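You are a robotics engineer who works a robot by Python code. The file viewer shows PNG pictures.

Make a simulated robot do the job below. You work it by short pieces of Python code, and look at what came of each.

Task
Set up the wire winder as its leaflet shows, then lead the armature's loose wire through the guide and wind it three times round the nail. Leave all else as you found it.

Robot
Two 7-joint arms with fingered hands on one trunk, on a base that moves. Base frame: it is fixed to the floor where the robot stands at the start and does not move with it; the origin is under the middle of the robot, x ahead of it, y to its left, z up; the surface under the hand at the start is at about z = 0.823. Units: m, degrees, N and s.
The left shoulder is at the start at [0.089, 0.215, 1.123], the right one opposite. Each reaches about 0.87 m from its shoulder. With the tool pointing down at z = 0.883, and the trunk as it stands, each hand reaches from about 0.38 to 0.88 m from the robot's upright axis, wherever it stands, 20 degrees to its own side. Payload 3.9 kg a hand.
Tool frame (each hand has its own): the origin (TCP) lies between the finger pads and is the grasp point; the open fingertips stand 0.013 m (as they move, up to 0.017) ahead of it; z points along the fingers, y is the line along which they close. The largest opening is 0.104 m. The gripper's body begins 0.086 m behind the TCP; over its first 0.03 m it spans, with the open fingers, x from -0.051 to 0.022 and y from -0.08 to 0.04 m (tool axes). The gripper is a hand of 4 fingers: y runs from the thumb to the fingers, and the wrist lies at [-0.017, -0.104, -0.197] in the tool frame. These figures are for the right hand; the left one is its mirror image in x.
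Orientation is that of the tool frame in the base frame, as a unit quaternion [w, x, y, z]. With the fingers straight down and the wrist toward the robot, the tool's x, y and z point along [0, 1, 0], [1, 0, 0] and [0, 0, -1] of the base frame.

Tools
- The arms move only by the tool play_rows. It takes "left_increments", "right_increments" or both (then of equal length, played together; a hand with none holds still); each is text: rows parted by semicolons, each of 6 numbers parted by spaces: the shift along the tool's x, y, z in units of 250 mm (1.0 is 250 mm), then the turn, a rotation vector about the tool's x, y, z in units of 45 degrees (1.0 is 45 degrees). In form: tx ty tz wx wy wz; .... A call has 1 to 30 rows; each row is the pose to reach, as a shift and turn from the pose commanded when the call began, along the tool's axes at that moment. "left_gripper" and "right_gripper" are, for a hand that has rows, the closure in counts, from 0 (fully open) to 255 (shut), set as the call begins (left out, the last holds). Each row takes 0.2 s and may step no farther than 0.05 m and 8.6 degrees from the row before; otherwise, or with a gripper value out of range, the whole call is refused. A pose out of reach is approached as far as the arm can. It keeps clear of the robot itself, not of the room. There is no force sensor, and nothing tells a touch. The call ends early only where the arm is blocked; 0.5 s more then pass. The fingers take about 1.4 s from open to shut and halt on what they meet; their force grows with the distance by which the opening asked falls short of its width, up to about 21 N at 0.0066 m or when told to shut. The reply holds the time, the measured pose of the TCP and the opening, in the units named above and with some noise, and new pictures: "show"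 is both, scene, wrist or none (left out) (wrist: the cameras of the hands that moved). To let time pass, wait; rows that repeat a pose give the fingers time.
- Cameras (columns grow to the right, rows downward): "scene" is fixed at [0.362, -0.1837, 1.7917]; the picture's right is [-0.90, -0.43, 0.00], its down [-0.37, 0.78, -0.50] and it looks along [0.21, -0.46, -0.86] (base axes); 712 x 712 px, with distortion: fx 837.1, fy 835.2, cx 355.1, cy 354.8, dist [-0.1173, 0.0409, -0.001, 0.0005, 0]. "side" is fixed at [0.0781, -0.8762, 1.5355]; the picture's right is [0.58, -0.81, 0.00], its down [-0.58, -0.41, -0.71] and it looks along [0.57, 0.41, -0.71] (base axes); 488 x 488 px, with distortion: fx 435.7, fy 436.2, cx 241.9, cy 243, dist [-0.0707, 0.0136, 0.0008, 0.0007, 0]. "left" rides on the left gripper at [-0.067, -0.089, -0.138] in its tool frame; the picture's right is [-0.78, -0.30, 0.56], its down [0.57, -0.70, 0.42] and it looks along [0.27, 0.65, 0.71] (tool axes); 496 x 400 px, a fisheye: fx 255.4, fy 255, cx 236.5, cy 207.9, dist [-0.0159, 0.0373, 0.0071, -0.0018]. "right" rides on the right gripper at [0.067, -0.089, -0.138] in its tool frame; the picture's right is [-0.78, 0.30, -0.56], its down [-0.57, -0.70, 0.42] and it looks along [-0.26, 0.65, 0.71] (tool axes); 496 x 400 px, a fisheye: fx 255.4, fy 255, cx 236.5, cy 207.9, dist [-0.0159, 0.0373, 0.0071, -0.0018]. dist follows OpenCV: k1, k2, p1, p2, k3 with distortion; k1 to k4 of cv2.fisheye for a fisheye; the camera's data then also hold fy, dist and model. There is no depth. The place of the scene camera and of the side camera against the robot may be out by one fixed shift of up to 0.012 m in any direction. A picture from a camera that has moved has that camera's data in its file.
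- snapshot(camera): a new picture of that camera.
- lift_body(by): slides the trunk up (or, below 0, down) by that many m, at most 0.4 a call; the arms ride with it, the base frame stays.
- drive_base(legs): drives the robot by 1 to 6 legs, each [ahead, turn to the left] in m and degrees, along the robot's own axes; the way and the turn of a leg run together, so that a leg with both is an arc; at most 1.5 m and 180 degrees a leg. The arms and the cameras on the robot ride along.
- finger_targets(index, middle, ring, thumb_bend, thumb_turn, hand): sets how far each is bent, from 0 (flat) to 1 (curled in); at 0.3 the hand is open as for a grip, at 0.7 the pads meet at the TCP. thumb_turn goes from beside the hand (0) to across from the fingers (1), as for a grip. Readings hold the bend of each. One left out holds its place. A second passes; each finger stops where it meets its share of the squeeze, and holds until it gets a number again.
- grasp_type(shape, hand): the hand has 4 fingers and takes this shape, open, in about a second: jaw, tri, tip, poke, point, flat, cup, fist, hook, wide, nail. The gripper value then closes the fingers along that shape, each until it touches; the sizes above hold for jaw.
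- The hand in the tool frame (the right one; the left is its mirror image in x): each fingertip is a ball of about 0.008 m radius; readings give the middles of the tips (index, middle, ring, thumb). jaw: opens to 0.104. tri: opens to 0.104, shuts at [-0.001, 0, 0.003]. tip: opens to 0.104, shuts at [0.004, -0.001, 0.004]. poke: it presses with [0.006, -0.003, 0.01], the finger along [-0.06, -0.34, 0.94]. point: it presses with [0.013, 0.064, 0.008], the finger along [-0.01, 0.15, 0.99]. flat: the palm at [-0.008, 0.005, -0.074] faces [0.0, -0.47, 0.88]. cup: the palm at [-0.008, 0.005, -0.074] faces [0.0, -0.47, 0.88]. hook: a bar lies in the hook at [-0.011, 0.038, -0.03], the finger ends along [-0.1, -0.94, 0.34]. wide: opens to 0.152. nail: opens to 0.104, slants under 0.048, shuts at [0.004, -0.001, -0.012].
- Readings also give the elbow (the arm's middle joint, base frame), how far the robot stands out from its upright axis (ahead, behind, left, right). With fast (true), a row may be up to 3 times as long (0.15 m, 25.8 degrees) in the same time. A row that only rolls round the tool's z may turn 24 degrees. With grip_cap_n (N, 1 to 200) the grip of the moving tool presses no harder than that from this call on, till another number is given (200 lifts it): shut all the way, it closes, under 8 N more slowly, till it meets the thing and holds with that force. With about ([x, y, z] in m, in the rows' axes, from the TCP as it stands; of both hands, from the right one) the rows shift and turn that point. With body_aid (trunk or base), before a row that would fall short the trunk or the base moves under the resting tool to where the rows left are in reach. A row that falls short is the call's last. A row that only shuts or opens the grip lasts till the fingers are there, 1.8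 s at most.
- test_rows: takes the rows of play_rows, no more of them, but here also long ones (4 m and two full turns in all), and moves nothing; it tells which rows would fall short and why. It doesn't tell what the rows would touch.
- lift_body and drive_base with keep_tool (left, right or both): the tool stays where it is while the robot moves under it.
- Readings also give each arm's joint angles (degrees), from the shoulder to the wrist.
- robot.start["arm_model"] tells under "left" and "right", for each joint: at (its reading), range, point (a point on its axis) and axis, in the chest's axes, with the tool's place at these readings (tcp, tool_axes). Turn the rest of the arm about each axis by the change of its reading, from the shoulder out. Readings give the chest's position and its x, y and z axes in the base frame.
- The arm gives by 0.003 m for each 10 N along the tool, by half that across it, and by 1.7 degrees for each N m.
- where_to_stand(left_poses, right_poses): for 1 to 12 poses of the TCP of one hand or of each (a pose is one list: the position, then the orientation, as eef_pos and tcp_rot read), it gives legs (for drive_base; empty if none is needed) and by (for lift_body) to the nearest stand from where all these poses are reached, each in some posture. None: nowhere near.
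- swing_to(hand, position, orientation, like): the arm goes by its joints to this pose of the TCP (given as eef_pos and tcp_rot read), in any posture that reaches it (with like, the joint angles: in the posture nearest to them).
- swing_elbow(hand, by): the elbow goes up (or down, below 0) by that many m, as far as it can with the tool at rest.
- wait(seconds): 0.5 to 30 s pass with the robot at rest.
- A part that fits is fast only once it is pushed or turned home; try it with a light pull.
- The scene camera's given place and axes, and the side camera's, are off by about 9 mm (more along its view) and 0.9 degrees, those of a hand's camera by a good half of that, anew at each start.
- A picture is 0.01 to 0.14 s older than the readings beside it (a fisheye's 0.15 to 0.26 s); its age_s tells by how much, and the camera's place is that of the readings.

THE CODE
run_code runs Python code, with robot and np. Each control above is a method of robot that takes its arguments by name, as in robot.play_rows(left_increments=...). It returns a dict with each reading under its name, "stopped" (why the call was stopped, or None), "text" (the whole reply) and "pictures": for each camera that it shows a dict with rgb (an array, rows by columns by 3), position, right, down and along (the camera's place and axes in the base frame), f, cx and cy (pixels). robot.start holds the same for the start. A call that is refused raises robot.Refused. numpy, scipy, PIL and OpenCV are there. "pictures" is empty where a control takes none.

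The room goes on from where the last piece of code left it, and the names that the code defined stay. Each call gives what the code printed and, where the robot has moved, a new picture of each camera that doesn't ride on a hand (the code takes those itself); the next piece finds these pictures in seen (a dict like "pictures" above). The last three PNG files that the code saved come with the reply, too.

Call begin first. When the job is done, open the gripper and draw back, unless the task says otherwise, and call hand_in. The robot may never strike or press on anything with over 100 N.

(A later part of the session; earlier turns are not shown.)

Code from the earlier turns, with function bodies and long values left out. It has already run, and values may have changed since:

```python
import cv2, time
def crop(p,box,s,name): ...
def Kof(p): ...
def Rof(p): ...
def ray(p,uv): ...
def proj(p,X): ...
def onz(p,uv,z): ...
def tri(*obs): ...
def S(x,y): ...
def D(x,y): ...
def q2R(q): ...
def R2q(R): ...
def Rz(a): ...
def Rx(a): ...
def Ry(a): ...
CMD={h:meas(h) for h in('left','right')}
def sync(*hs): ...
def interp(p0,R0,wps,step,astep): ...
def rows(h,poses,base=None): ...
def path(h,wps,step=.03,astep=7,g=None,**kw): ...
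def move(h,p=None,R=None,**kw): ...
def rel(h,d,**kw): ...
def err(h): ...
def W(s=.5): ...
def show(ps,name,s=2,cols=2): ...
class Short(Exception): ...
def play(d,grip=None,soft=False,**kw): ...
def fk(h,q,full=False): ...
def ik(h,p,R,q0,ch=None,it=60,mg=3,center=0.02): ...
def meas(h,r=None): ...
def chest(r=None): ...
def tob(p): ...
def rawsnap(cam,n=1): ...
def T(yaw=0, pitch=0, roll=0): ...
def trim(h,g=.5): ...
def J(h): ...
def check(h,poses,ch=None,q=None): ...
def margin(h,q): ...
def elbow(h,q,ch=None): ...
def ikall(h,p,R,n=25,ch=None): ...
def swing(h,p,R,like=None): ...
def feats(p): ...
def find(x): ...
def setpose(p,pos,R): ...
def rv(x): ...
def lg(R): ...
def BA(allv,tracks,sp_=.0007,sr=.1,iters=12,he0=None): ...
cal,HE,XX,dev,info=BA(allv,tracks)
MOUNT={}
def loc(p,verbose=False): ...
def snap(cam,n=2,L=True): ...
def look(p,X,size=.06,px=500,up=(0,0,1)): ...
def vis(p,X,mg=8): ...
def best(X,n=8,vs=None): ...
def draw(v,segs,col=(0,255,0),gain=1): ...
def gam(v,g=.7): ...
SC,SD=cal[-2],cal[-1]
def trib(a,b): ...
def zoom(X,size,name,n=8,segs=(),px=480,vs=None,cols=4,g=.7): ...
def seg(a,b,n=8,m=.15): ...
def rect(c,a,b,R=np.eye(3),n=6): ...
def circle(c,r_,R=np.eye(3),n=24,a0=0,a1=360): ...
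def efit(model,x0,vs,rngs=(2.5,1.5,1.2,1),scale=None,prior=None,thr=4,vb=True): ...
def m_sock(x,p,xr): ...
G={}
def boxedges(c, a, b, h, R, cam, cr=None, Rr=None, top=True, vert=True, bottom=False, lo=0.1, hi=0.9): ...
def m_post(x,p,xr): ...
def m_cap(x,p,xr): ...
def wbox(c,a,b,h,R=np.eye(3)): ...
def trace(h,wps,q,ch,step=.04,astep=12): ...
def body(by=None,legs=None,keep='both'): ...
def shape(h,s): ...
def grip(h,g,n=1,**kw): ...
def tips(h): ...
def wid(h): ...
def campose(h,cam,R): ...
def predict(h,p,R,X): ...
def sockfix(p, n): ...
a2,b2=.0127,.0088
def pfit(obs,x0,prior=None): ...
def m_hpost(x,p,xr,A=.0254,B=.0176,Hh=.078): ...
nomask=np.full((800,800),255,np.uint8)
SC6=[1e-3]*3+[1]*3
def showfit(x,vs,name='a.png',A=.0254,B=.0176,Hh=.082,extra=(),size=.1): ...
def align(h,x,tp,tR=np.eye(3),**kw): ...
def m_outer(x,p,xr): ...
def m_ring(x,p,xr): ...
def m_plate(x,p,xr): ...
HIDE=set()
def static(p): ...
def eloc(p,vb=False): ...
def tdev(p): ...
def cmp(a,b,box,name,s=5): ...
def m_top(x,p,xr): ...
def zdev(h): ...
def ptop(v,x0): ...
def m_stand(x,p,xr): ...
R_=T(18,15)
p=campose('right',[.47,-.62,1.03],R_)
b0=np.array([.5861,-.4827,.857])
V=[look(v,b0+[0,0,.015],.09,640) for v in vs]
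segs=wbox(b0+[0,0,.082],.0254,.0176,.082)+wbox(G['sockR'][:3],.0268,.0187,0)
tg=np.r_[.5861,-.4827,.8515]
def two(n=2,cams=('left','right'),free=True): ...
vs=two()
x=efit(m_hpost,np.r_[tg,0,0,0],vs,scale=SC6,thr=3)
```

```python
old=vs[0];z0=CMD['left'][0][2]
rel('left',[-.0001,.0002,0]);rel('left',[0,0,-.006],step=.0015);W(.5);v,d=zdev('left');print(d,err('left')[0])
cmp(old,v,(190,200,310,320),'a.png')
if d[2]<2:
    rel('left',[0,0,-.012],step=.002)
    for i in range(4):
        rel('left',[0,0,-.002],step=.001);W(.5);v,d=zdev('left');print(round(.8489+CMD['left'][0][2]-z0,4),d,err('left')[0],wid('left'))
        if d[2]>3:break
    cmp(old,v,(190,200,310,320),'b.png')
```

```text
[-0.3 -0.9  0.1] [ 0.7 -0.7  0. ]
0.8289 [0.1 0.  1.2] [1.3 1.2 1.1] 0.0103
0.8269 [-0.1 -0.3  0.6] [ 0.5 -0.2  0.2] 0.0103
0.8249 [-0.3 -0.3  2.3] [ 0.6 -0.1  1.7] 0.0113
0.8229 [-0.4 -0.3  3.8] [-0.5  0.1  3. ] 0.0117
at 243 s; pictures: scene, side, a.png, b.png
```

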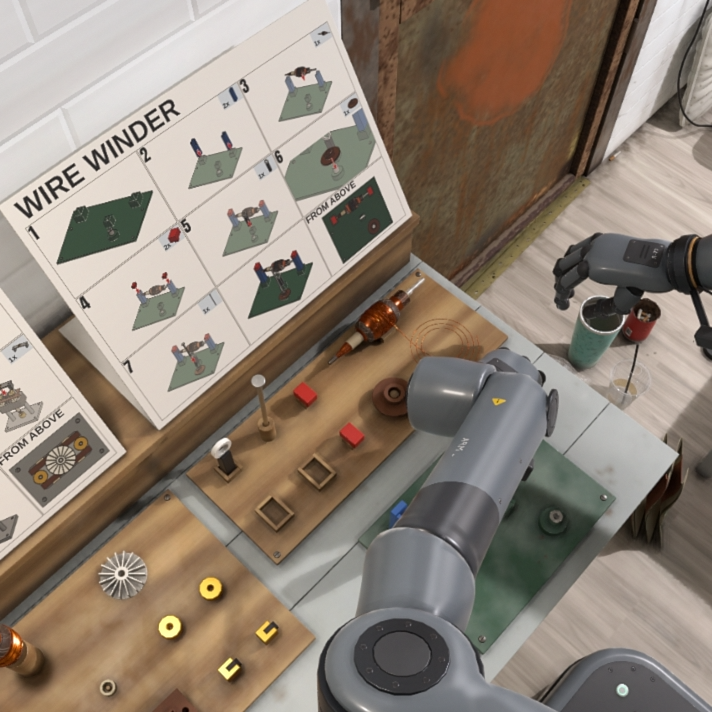

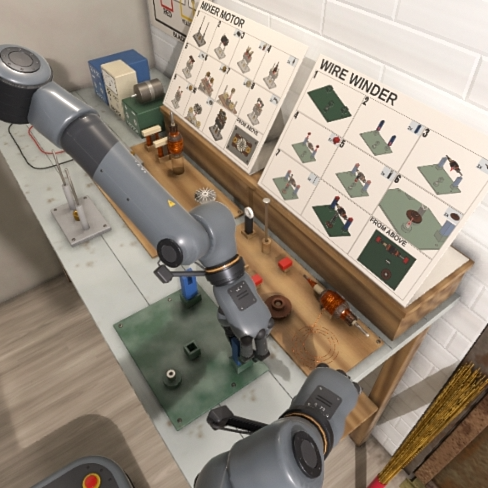

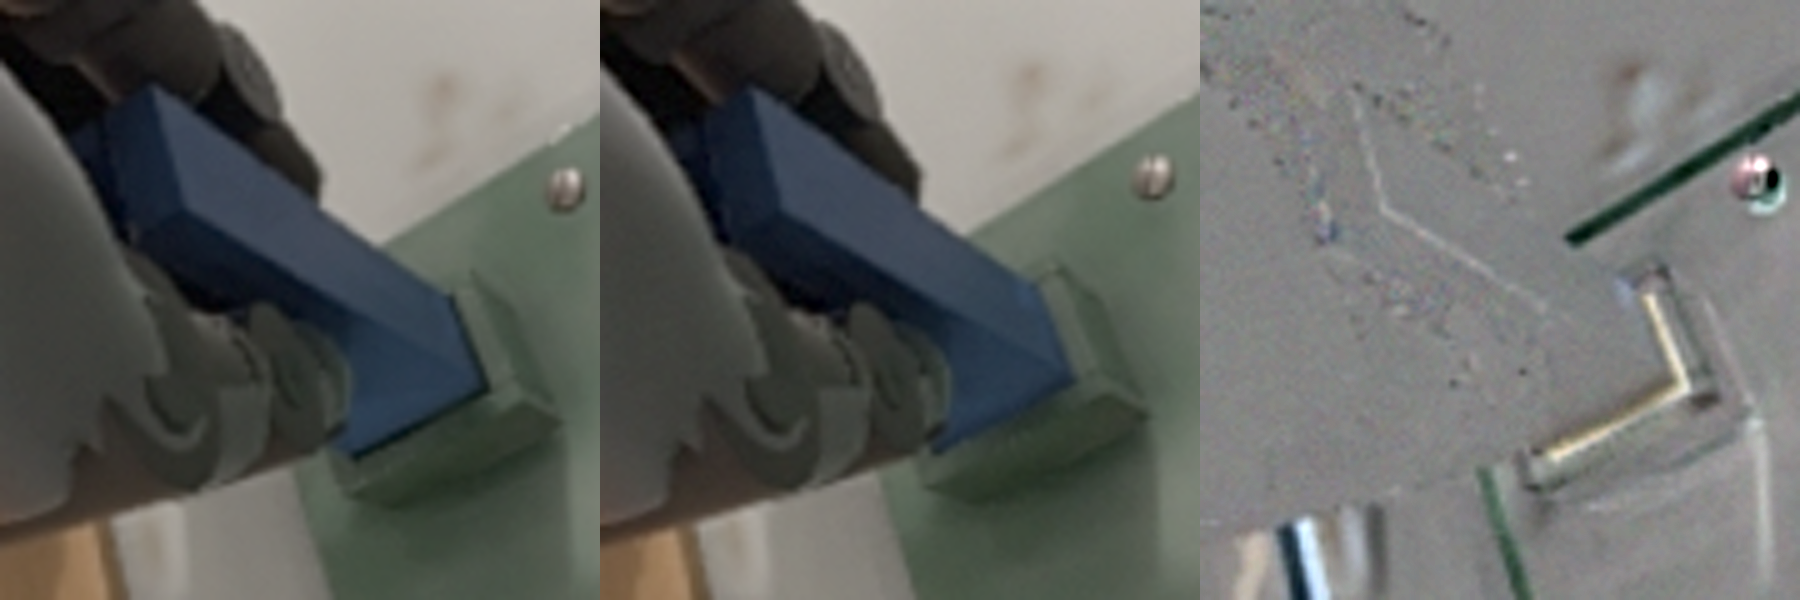

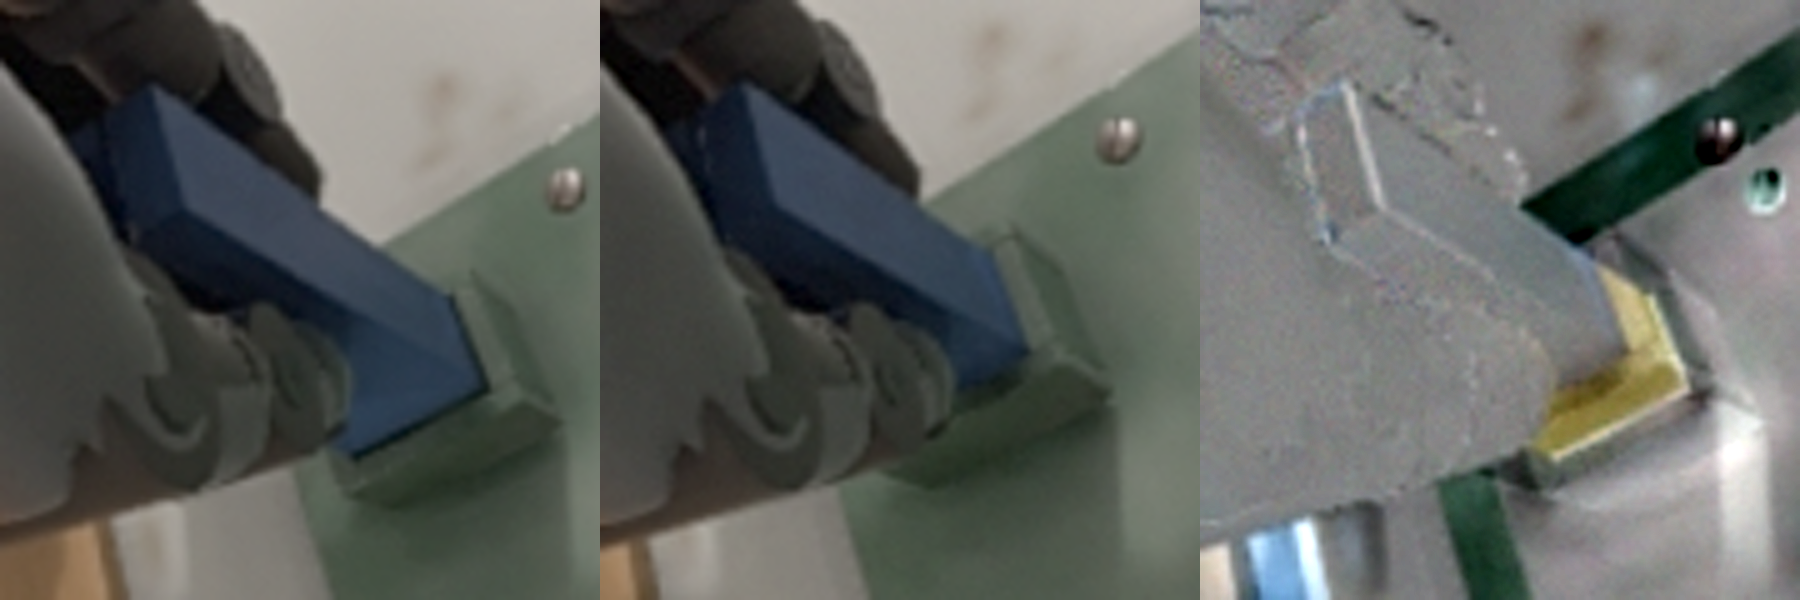

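```python
rel('left',[0,0,.0025],step=.002);grip('left',165);rel('left',[0,0,.10],step=.015);HIDE.add('sockR')
path('left',[([.58,-.36,1.02],T(-60)),([.56,-.20,1.05],T(-20))])
shots=[]
for cam,R_ in[([.62,-.60,1.03],T(5,15)),([.66,-.66,1.02],T(35,10)),([.60,-.52,1.02],T(-25,10))]:
    p=campose('right',cam,R_);print(p,predict('right',p,R_,[[.798,-.495,.85],[.725,-.535,.83]]))
    path('right',[(CMD['right'][0]+[0,0,.03],CMD['right'][1]),(p+[0,0,.02],R_),(p,R_)]);W(.5);shots.append(snap('right',5))
show([gam(look(v,[.76,-.515,.84],.2,800),.8) for v in shots],'a.png',1,3)
```

```text
[ 0.75   -0.6575  0.9189] [[ 81.4879 157.1788]
 [ 56.7821 235.965 ]]
[ 0.793  -0.6506  0.8985] [[132.7836 140.7623]
 [ 72.4779 193.827 ]]
[ 0.6746 -0.6305  0.8985] [[ 73.3269 129.7373]
 [ 91.8371 214.691 ]]
at 258 s; pictures: scene, side
```

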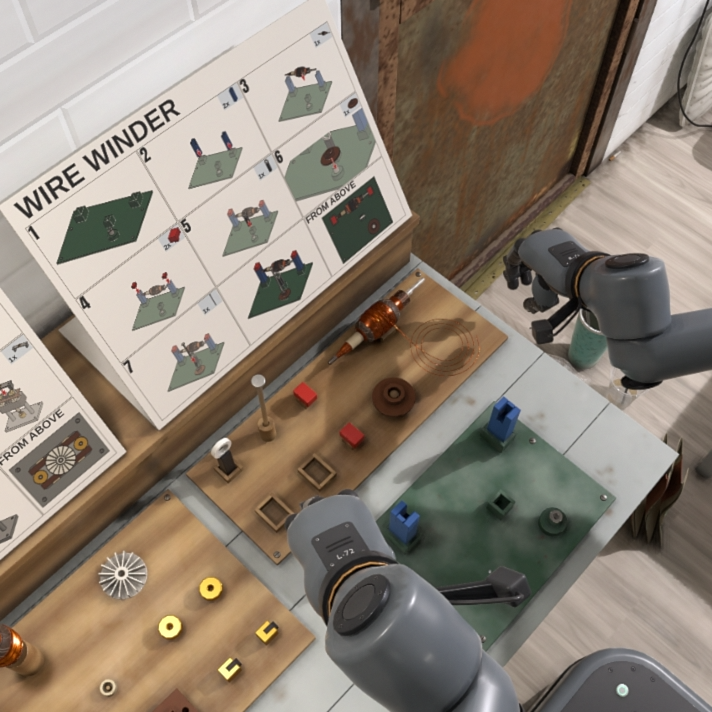

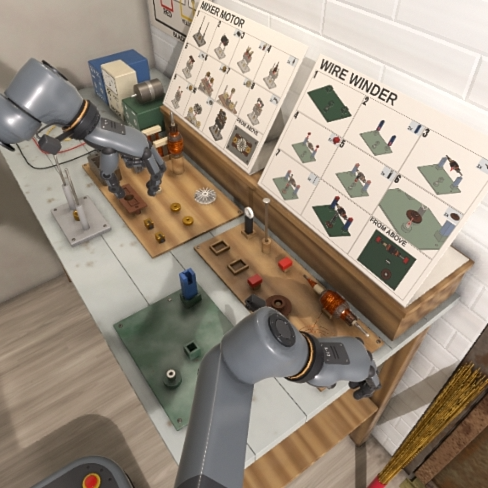

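```python
show([gam(look(v,[.76,-.515,.84],.2,900),.8) for v in shots[:2]],'a.png',1,2)
show([gam(look(v,[.76,-.515,.84],.2,900),.8) for v in (shots[2],SC)],'b.png',1,2)
```

```text
at 258 s; pictures: a.png, b.png
```

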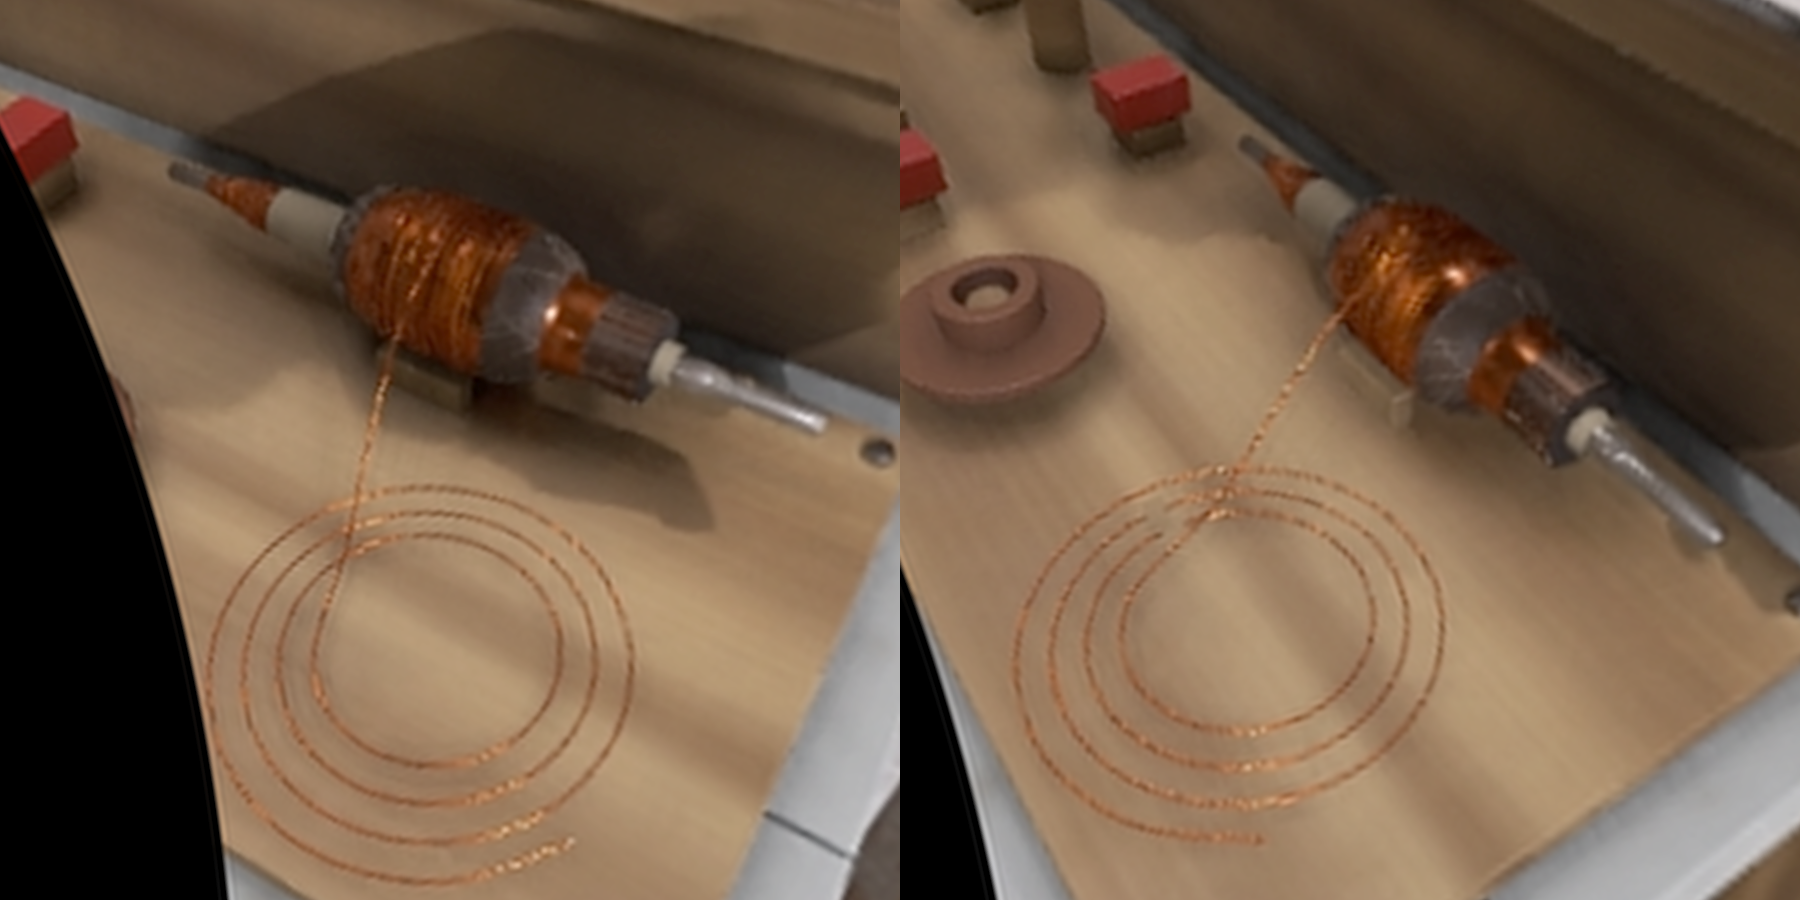

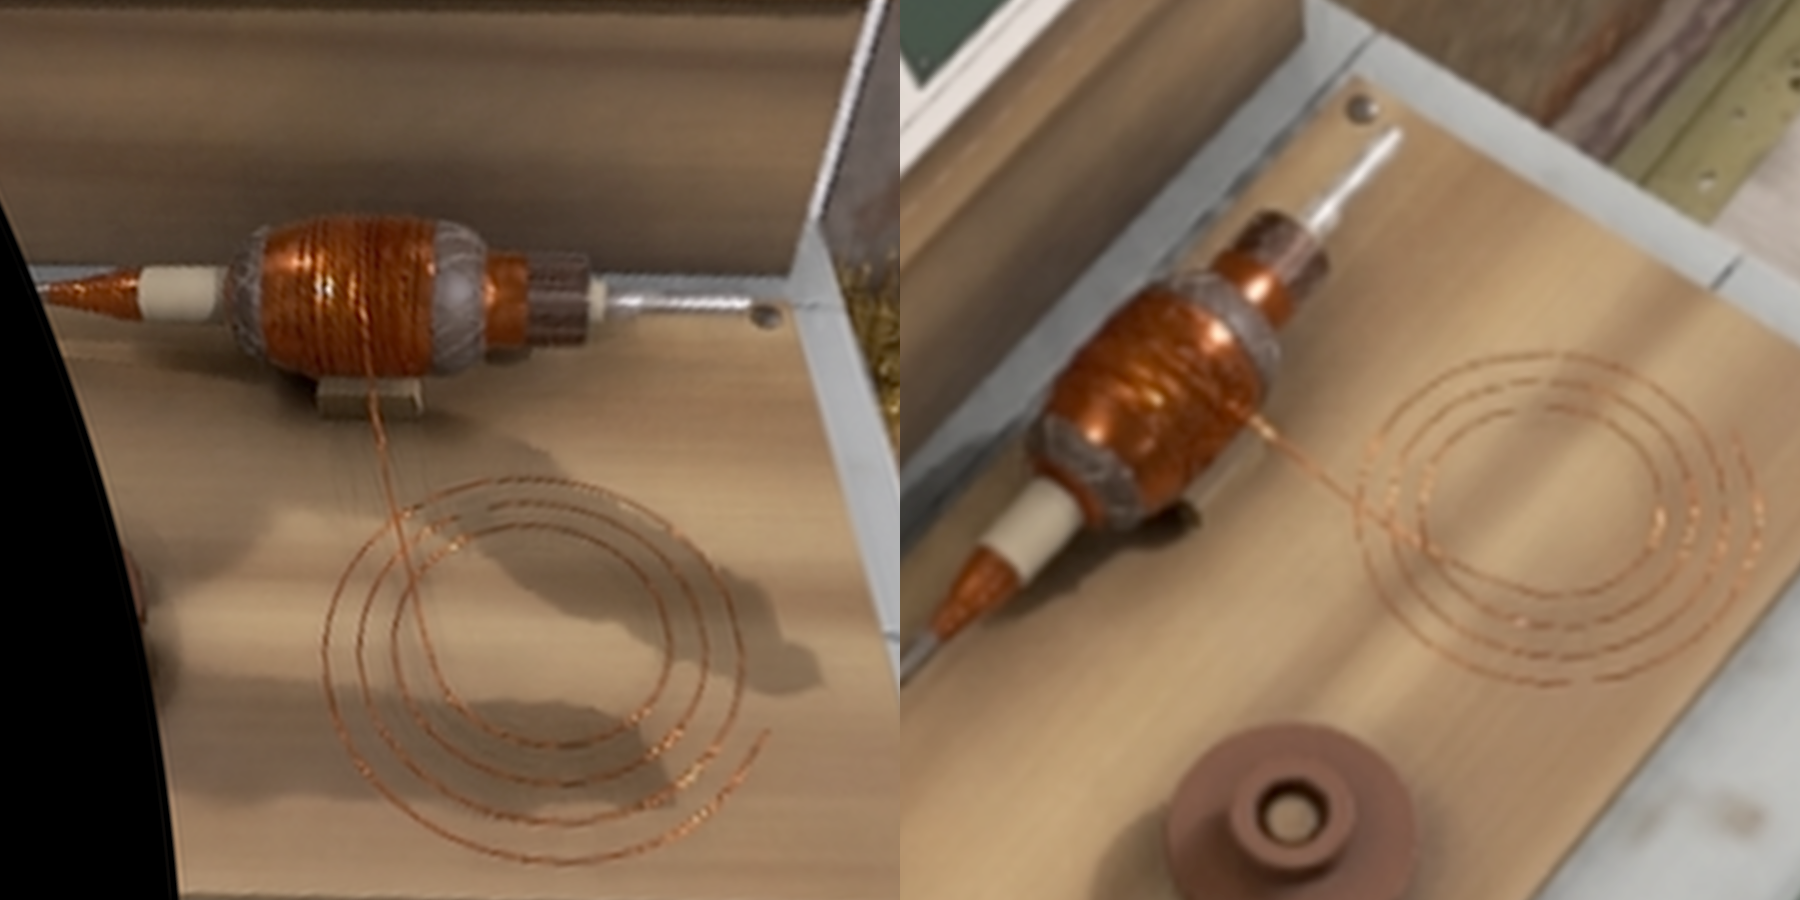

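```python
VA=[look(v,[.76,-.515,.84],.2,900) for v in shots+[SC]]
print('tipR',tri((VA[0],(824,427)),(VA[1],(822,541)),(VA[2],(752,303)),(VA[3],(500,130))))
print('tipL',tri((VA[0],(170,169)),(VA[1],(342,141)),(SC,S(479,340))))
print('wire end',tri((VA[0],(575,843)),(VA[1],(366,841)),(VA[2],(770,731)),(VA[3],(835,435))))
print('wire top',tri((VA[0],(437,250)),(VA[2],(362,285))))
def cylsil(c,ax,r_,s0,s1,cam,n=6):
    a=np.array(c)+ax*(s0+s1)/2;d=cam-a;d-=ax*(d@ax);Ld=np.linalg.norm(d);d/=Ld;sd_=np.cross(ax,d);cs=r_/Ld;sn=np.sqrt(1-cs*cs)
    return [seg(c+ax*s0+r_*(cs*d+sg*sn*sd_),c+ax*s1+r_*(cs*d+sg*sn*sd_),n,0) for sg in(1,-1)]
def m_arm(x,p,xr):
    c=np.array([x[0],-.495,x[1]]);ax=np.array([x[2],1,x[3]]);ax/=np.linalg.norm(ax)
    return cylsil(c,ax,x[4],-.085,-.066,p['position'])+cylsil(c,ax,x[5],.036,.050,p['position'])+cylsil(c,ax,x[6],-.010,.008,p['position'])+cylsil(c,ax,x[7],-.050,-.040,p['position'])+cylsil(c,ax,x[8],.078,.086,p['position'],4)
vsA=shots+best(np.array([.798,-.495,.85]),12)
xa=efit(m_arm,[.7985,.850,0,0,.003,.007,.020,.0115,.0025],vsA,scale=[1e-3,1e-3,.01,.01]+[1e-3]*5);G['arm']=xa
show([draw(gam(look(v,[.798,-.495,.85],.2,900),.8),m_arm(xa,v,xa)) for v in (shots[0],shots[2])],'a.png',1,2)
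# ledge lower front edge and upper front edge
def m_ledge(x,p,xr): return [seg([x[0],-.58,x[1]],[x[0],-.40,x[1]],20)]
xl=efit(m_ledge,[.838,.908],cal[:22],rngs=(5,3,1.5))
zoom([.84,-.55,.90],.16,'b.png',segs=m_ledge(xl,0,0),vs=cal[:22]);
```

```text
tipR (array([ 0.7985, -0.5852,  0.8512]), array([0.0003, 0.0004, 0.0004, 0.0002]))
tipL (array([ 0.7981, -0.4055,  0.851 ]), array([0.0001, 0.0001, 0.    ]))
wire end (array([ 0.699 , -0.5774,  0.8284]), array([0.0007, 0.0006, 0.0009, 0.0018]))
wire top (array([ 0.7884, -0.4944,  0.8653]), array([0.0019, 0.0019]))
n 710 med px 0.22 x [ 0.7982  0.8514 -0.0043  0.001   0.0014  0.0063  0.0192  0.0109  0.    ] sd [0.15 0.16 0.26 0.26 0.06 0.08 0.07 0.07 0.09]
n 389 med px 0.12 x [0.8384 0.9069] sd [0.23 0.16]
at 258 s; pictures: a.png, b.png
```

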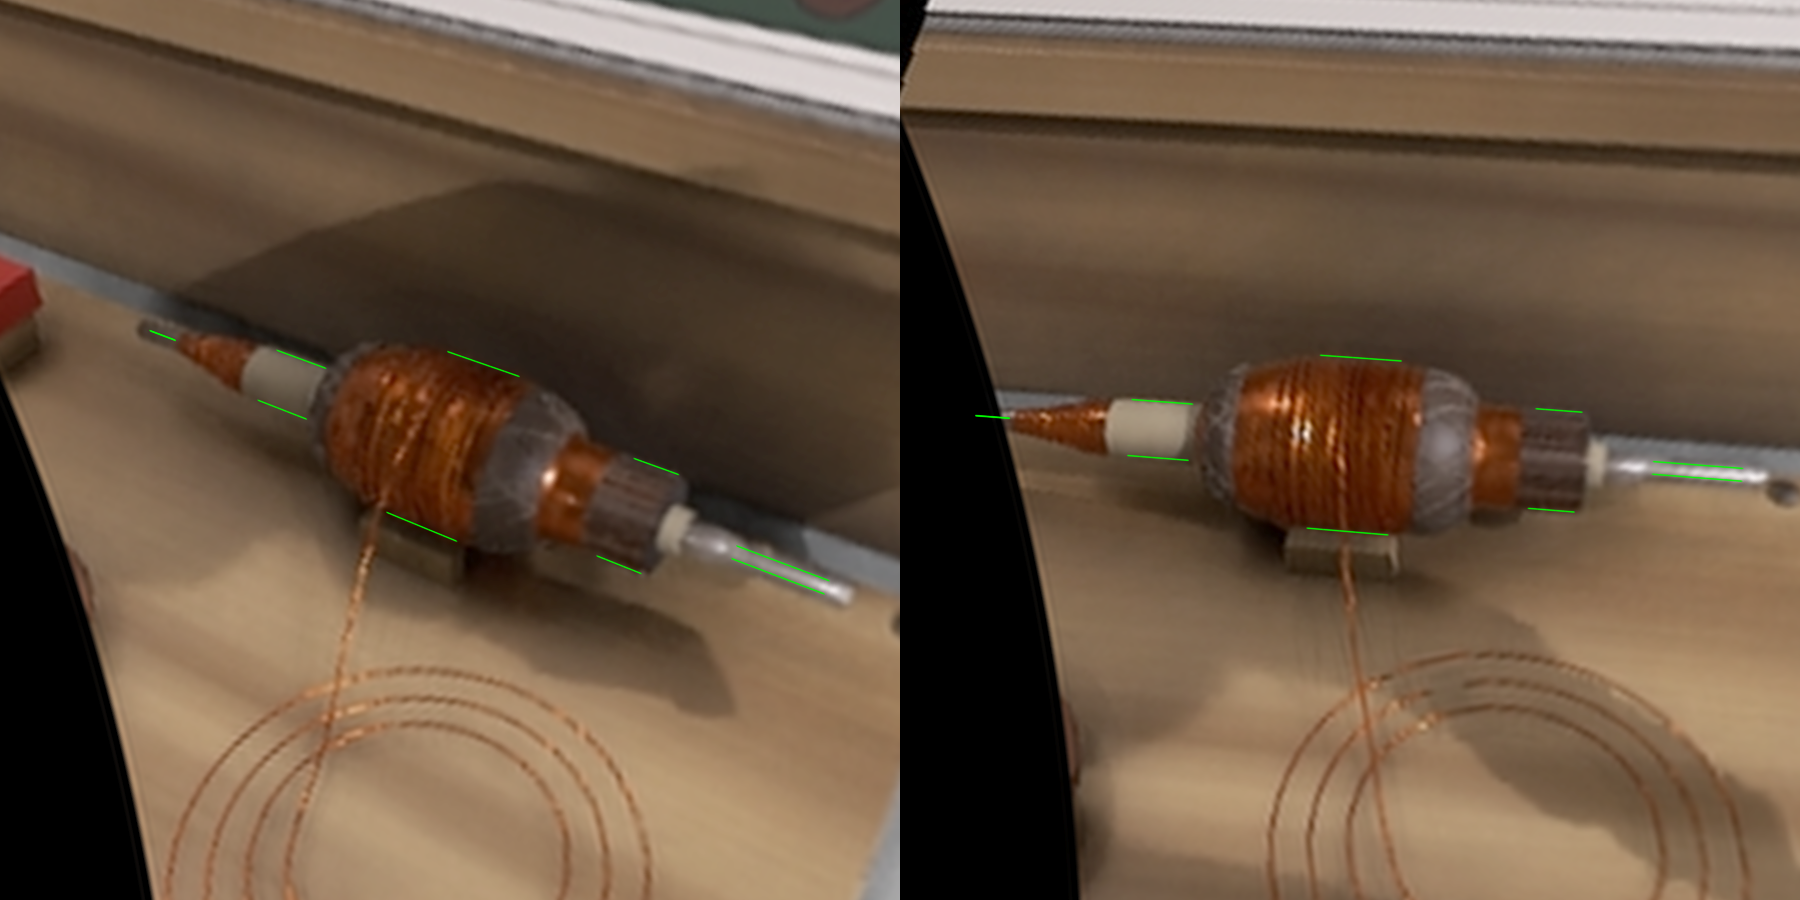

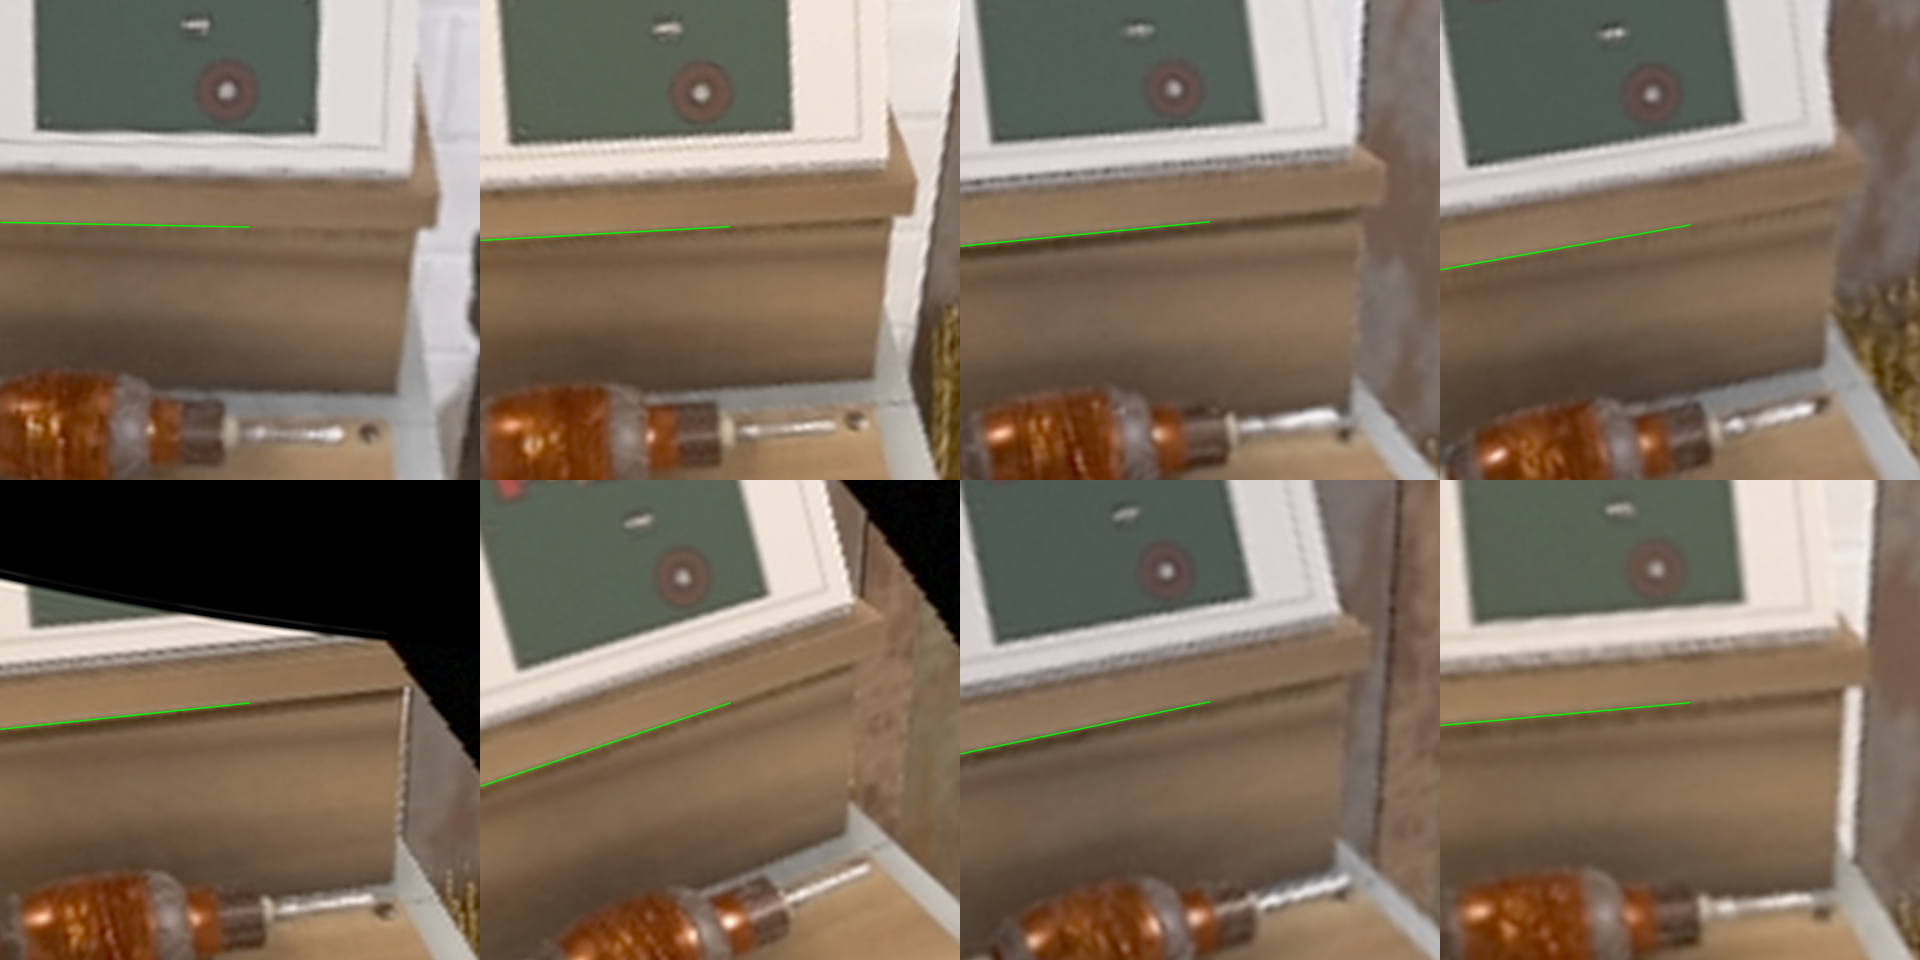

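```python
path('right',[(CMD['right'][0]+[0,0,.08],CMD['right'][1]),([.68,-.55,.97],T(0,20))],g=132)
R_=T(-50,15);p=campose('left',[.62,-.33,1.10],R_);print(p,predict('left',p,R_,[[.68,-.55,.97],[.68,-.55,1.03]]))
move('left',p+[0,0,.0],R_,g=215);W(.5)
pl=two(3,['left'])[0];print(wid('right'),tips('right')*1e3)
def toolplane(v,h,x0,name=None,ext=(-.1,.1,-.14,.03),s=4000):
    p0,R0=CMD[h];ys=np.arange(ext[0],ext[1],1/s);zs=np.arange(ext[2],ext[3],1/s);Y,Z=np.meshgrid(ys,zs)
    X=p0+np.stack([0*Y+x0,Y,Z],-1).reshape(-1,3)@R0.T;m=proj(v,X).reshape(*Y.shape,2).astype(np.float32)
    im=cv2.remap(gam(v,.6)['rgb'],m[...,0],m[...,1],cv2.INTER_CUBIC)
    for y in np.arange(ext[0],ext[1],.01):
        i=int(round((y-ext[0])*s));im[::3,i]=(0,255,0) if abs(y)>1e-4 else (255,0,0)
    for z in np.arange(ext[2],ext[3],.01):
        i=int(round((z-ext[2])*s));im[i,::3]=(0,255,0) if abs(z)>1e-4 else (255,0,0)
    return dict(rgb=im)
show([toolplane(pl,'right',.009),toolplane(pl,'right',.0)],'a.png',1)
```

```text
[ 0.7448 -0.3822  0.9944] [[366.5927 109.0535]
 [339.2599  55.2904]]
0.0489 [[ 10.1  33.3   4. ]
 [-11.8  33.1   4.5]
 [-32.   31.9   1.5]
 [  0.2 -33.8   2.9]]
at 263 s; pictures: scene, side, a.png
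```

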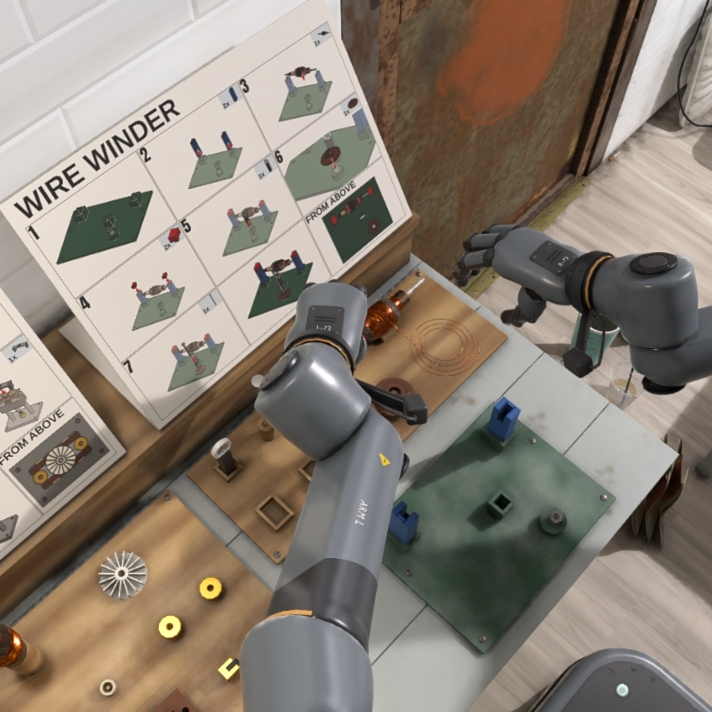

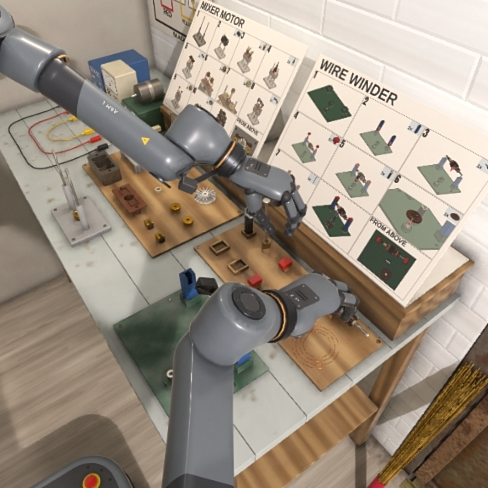

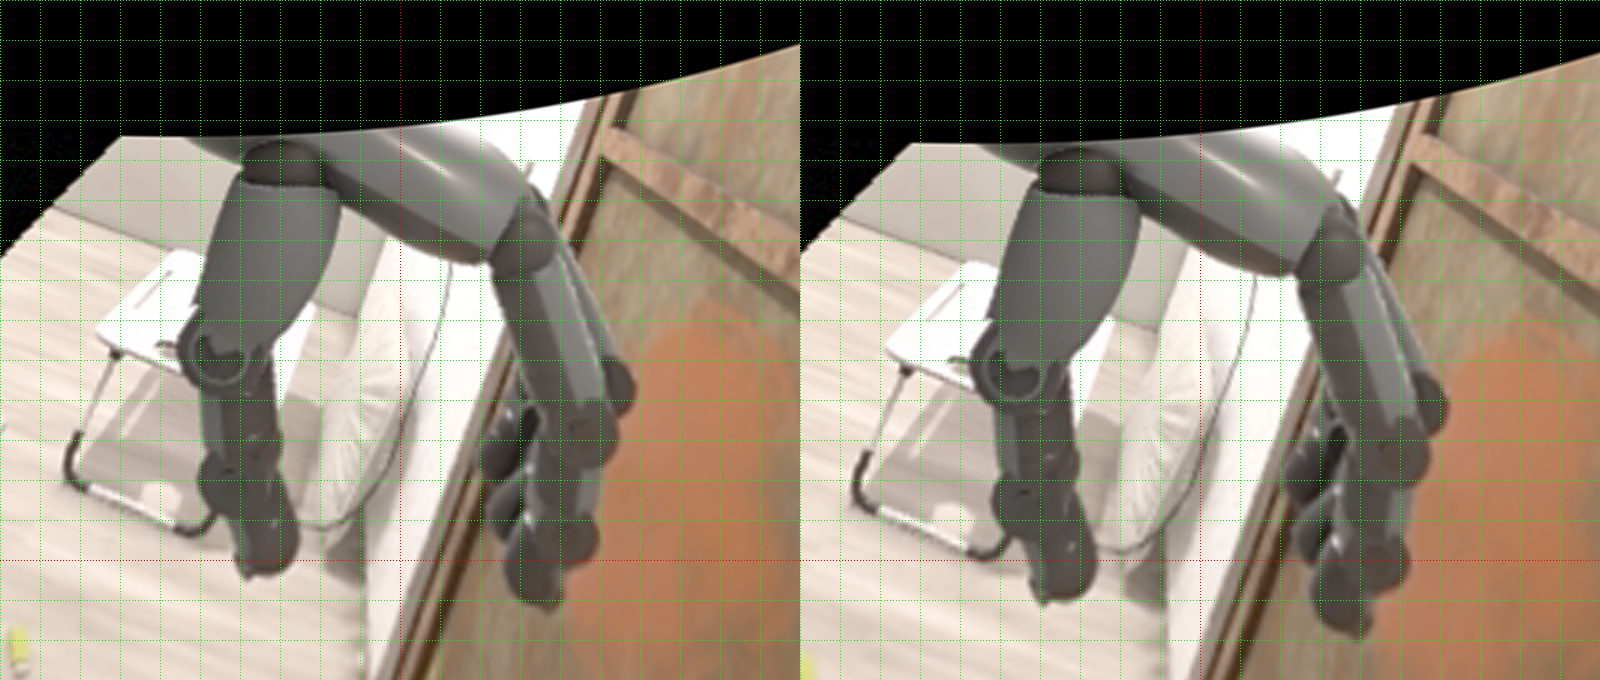

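```python
R_=T(-20,10);pL=campose('left',[.60,-.34,1.05],R_);print(pL,predict('left',pL,R_,[[.798,-.495,.85],[.72,-.53,.83]]))
R_=T(-35,10);pL=campose('left',[.62,-.33,1.11],R_);print(pL)
move('left',[.68,-.30,1.0],T(-30,10))
RA=T(0,30);axis=np.array([.7982,-.4953,.8512]);pg=axis+[0,.013,0]-RA[:,2]*.010
# refresh the commanded-pose estimate of the right hand from its camera
move('right',pg-RA[:,2]*.10,RA,g=139);W(.5)
pr=two(2,['right'])[0];print(tdev(pr),err('right'),tdev(snap('right',2)),J('right'))
move('right',pg-RA[:,2]*.04,RA,step=.012);W(.5);print(tdev(snap('right',2)),err('right'))
vs=two(3)
show([gam(look(v,axis+[0,0,.02],.2,900),.7) for v in vs],'a.png',1)
```

```text
[ 0.7251 -0.3195  0.9343] [[347.8672 138.6536]
 [420.1328 145.5902]]
[ 0.7461 -0.3425  0.9943]
(array([0.9, 0.4, 0. ]), array([-0.1 ,  0.01, -0.02])) (array([0.5, 0.4, 1.1]), array([-0.08,  0.  ,  0.11])) (array([ 1.6,  0.3, -0.2]), array([-0.08,  0.03,  0.09])) [30.4, 33.0, -58.9, 86.9, -26.7, -50.8, 88.1]
(array([ 0.9,  0.8, -0.6]), array([-0.09,  0.01,  0.07])) (array([ 0.3, -0.4, -0.2]), array([-0.08,  0.  ,  0.11]))
at 268 s; pictures: scene, side, a.png
```

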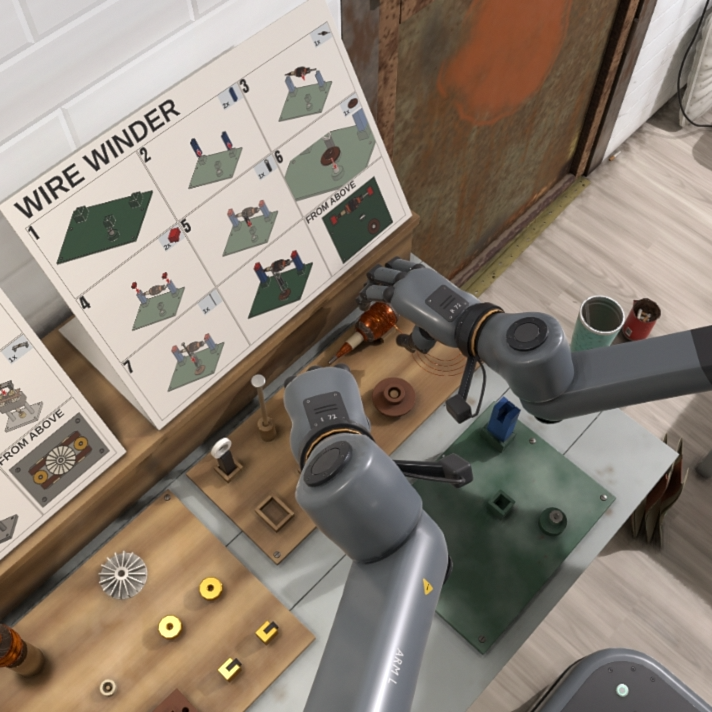

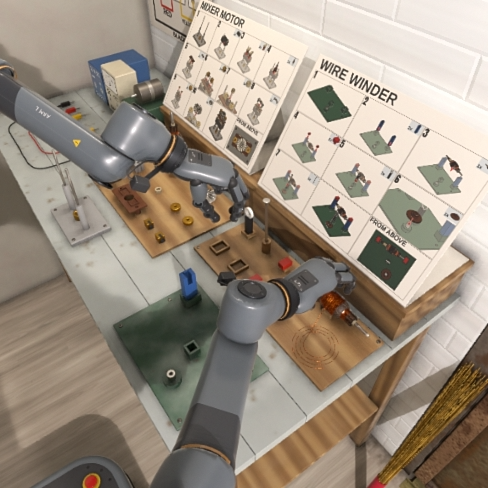

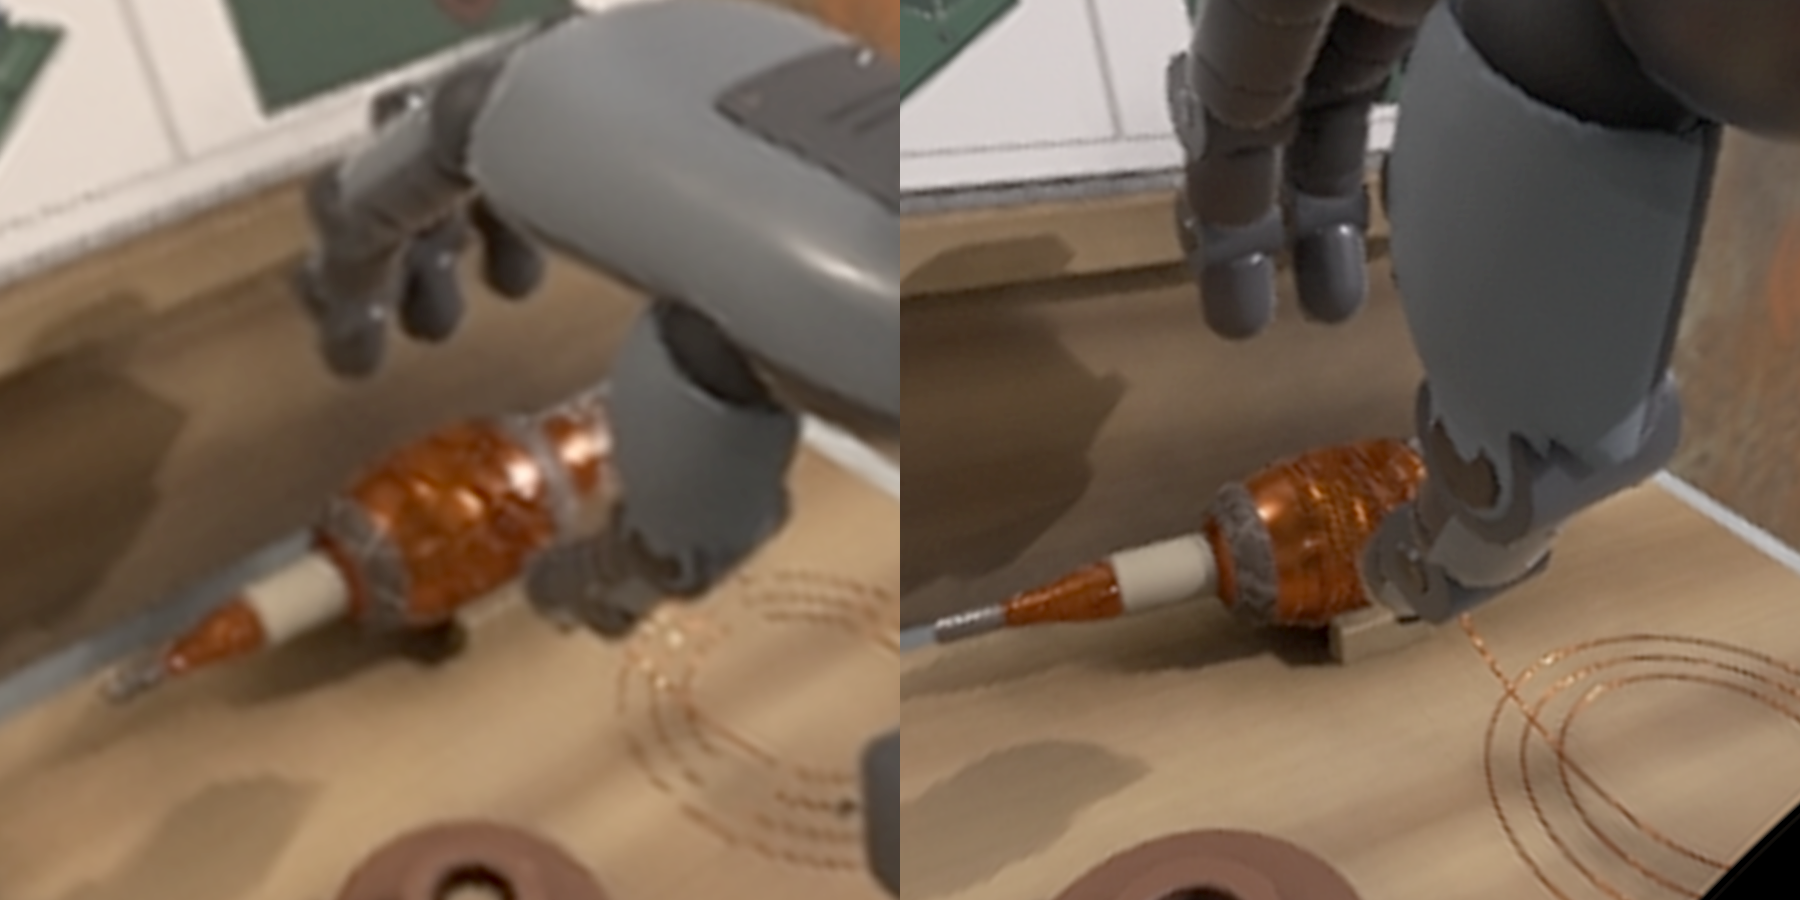

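```python
CMD['right']=(CMD['right'][0]+[.0008,.0004,-.0002],CMD['right'][1])
move('right',pg,RA,step=.006);W(.5);pr0=snap('right',2);print(tdev(pr0),err('right'),tips('right')*1e3)
grip('right',255,n=3,grip_cap_n=15);W(.5);print(wid('right'),tips('right')*1e3,err('right'))
vs=two(3)
show([gam(look(v,axis+[0,0,.01],.18,640),.7) for v in [pr0]+vs],'a.png',1,3)
```

```text
(array([0.2, 0.1, 0.5]), array([-0.12,  0.07,  0.04])) (array([-1.1, -0.1, -0.2]), array([-0.17,  0.07,  0.09])) [[  9.1  31.4   4.1]
 [-10.6  31.3   4.2]
 [-32.   31.9   1.5]
 [ -0.3 -33.2   3.6]]
0.0269 [[  9.3  19.2   3.6]
 [-10.9  23.2   3.7]
 [-31.1  18.6  -0.4]
 [ -0.6 -21.2   2.4]] (array([-1.2, -0.2,  0.5]), array([-0.25, -0.05,  0.13]))
at 272 s; pictures: scene, side, a.png
```

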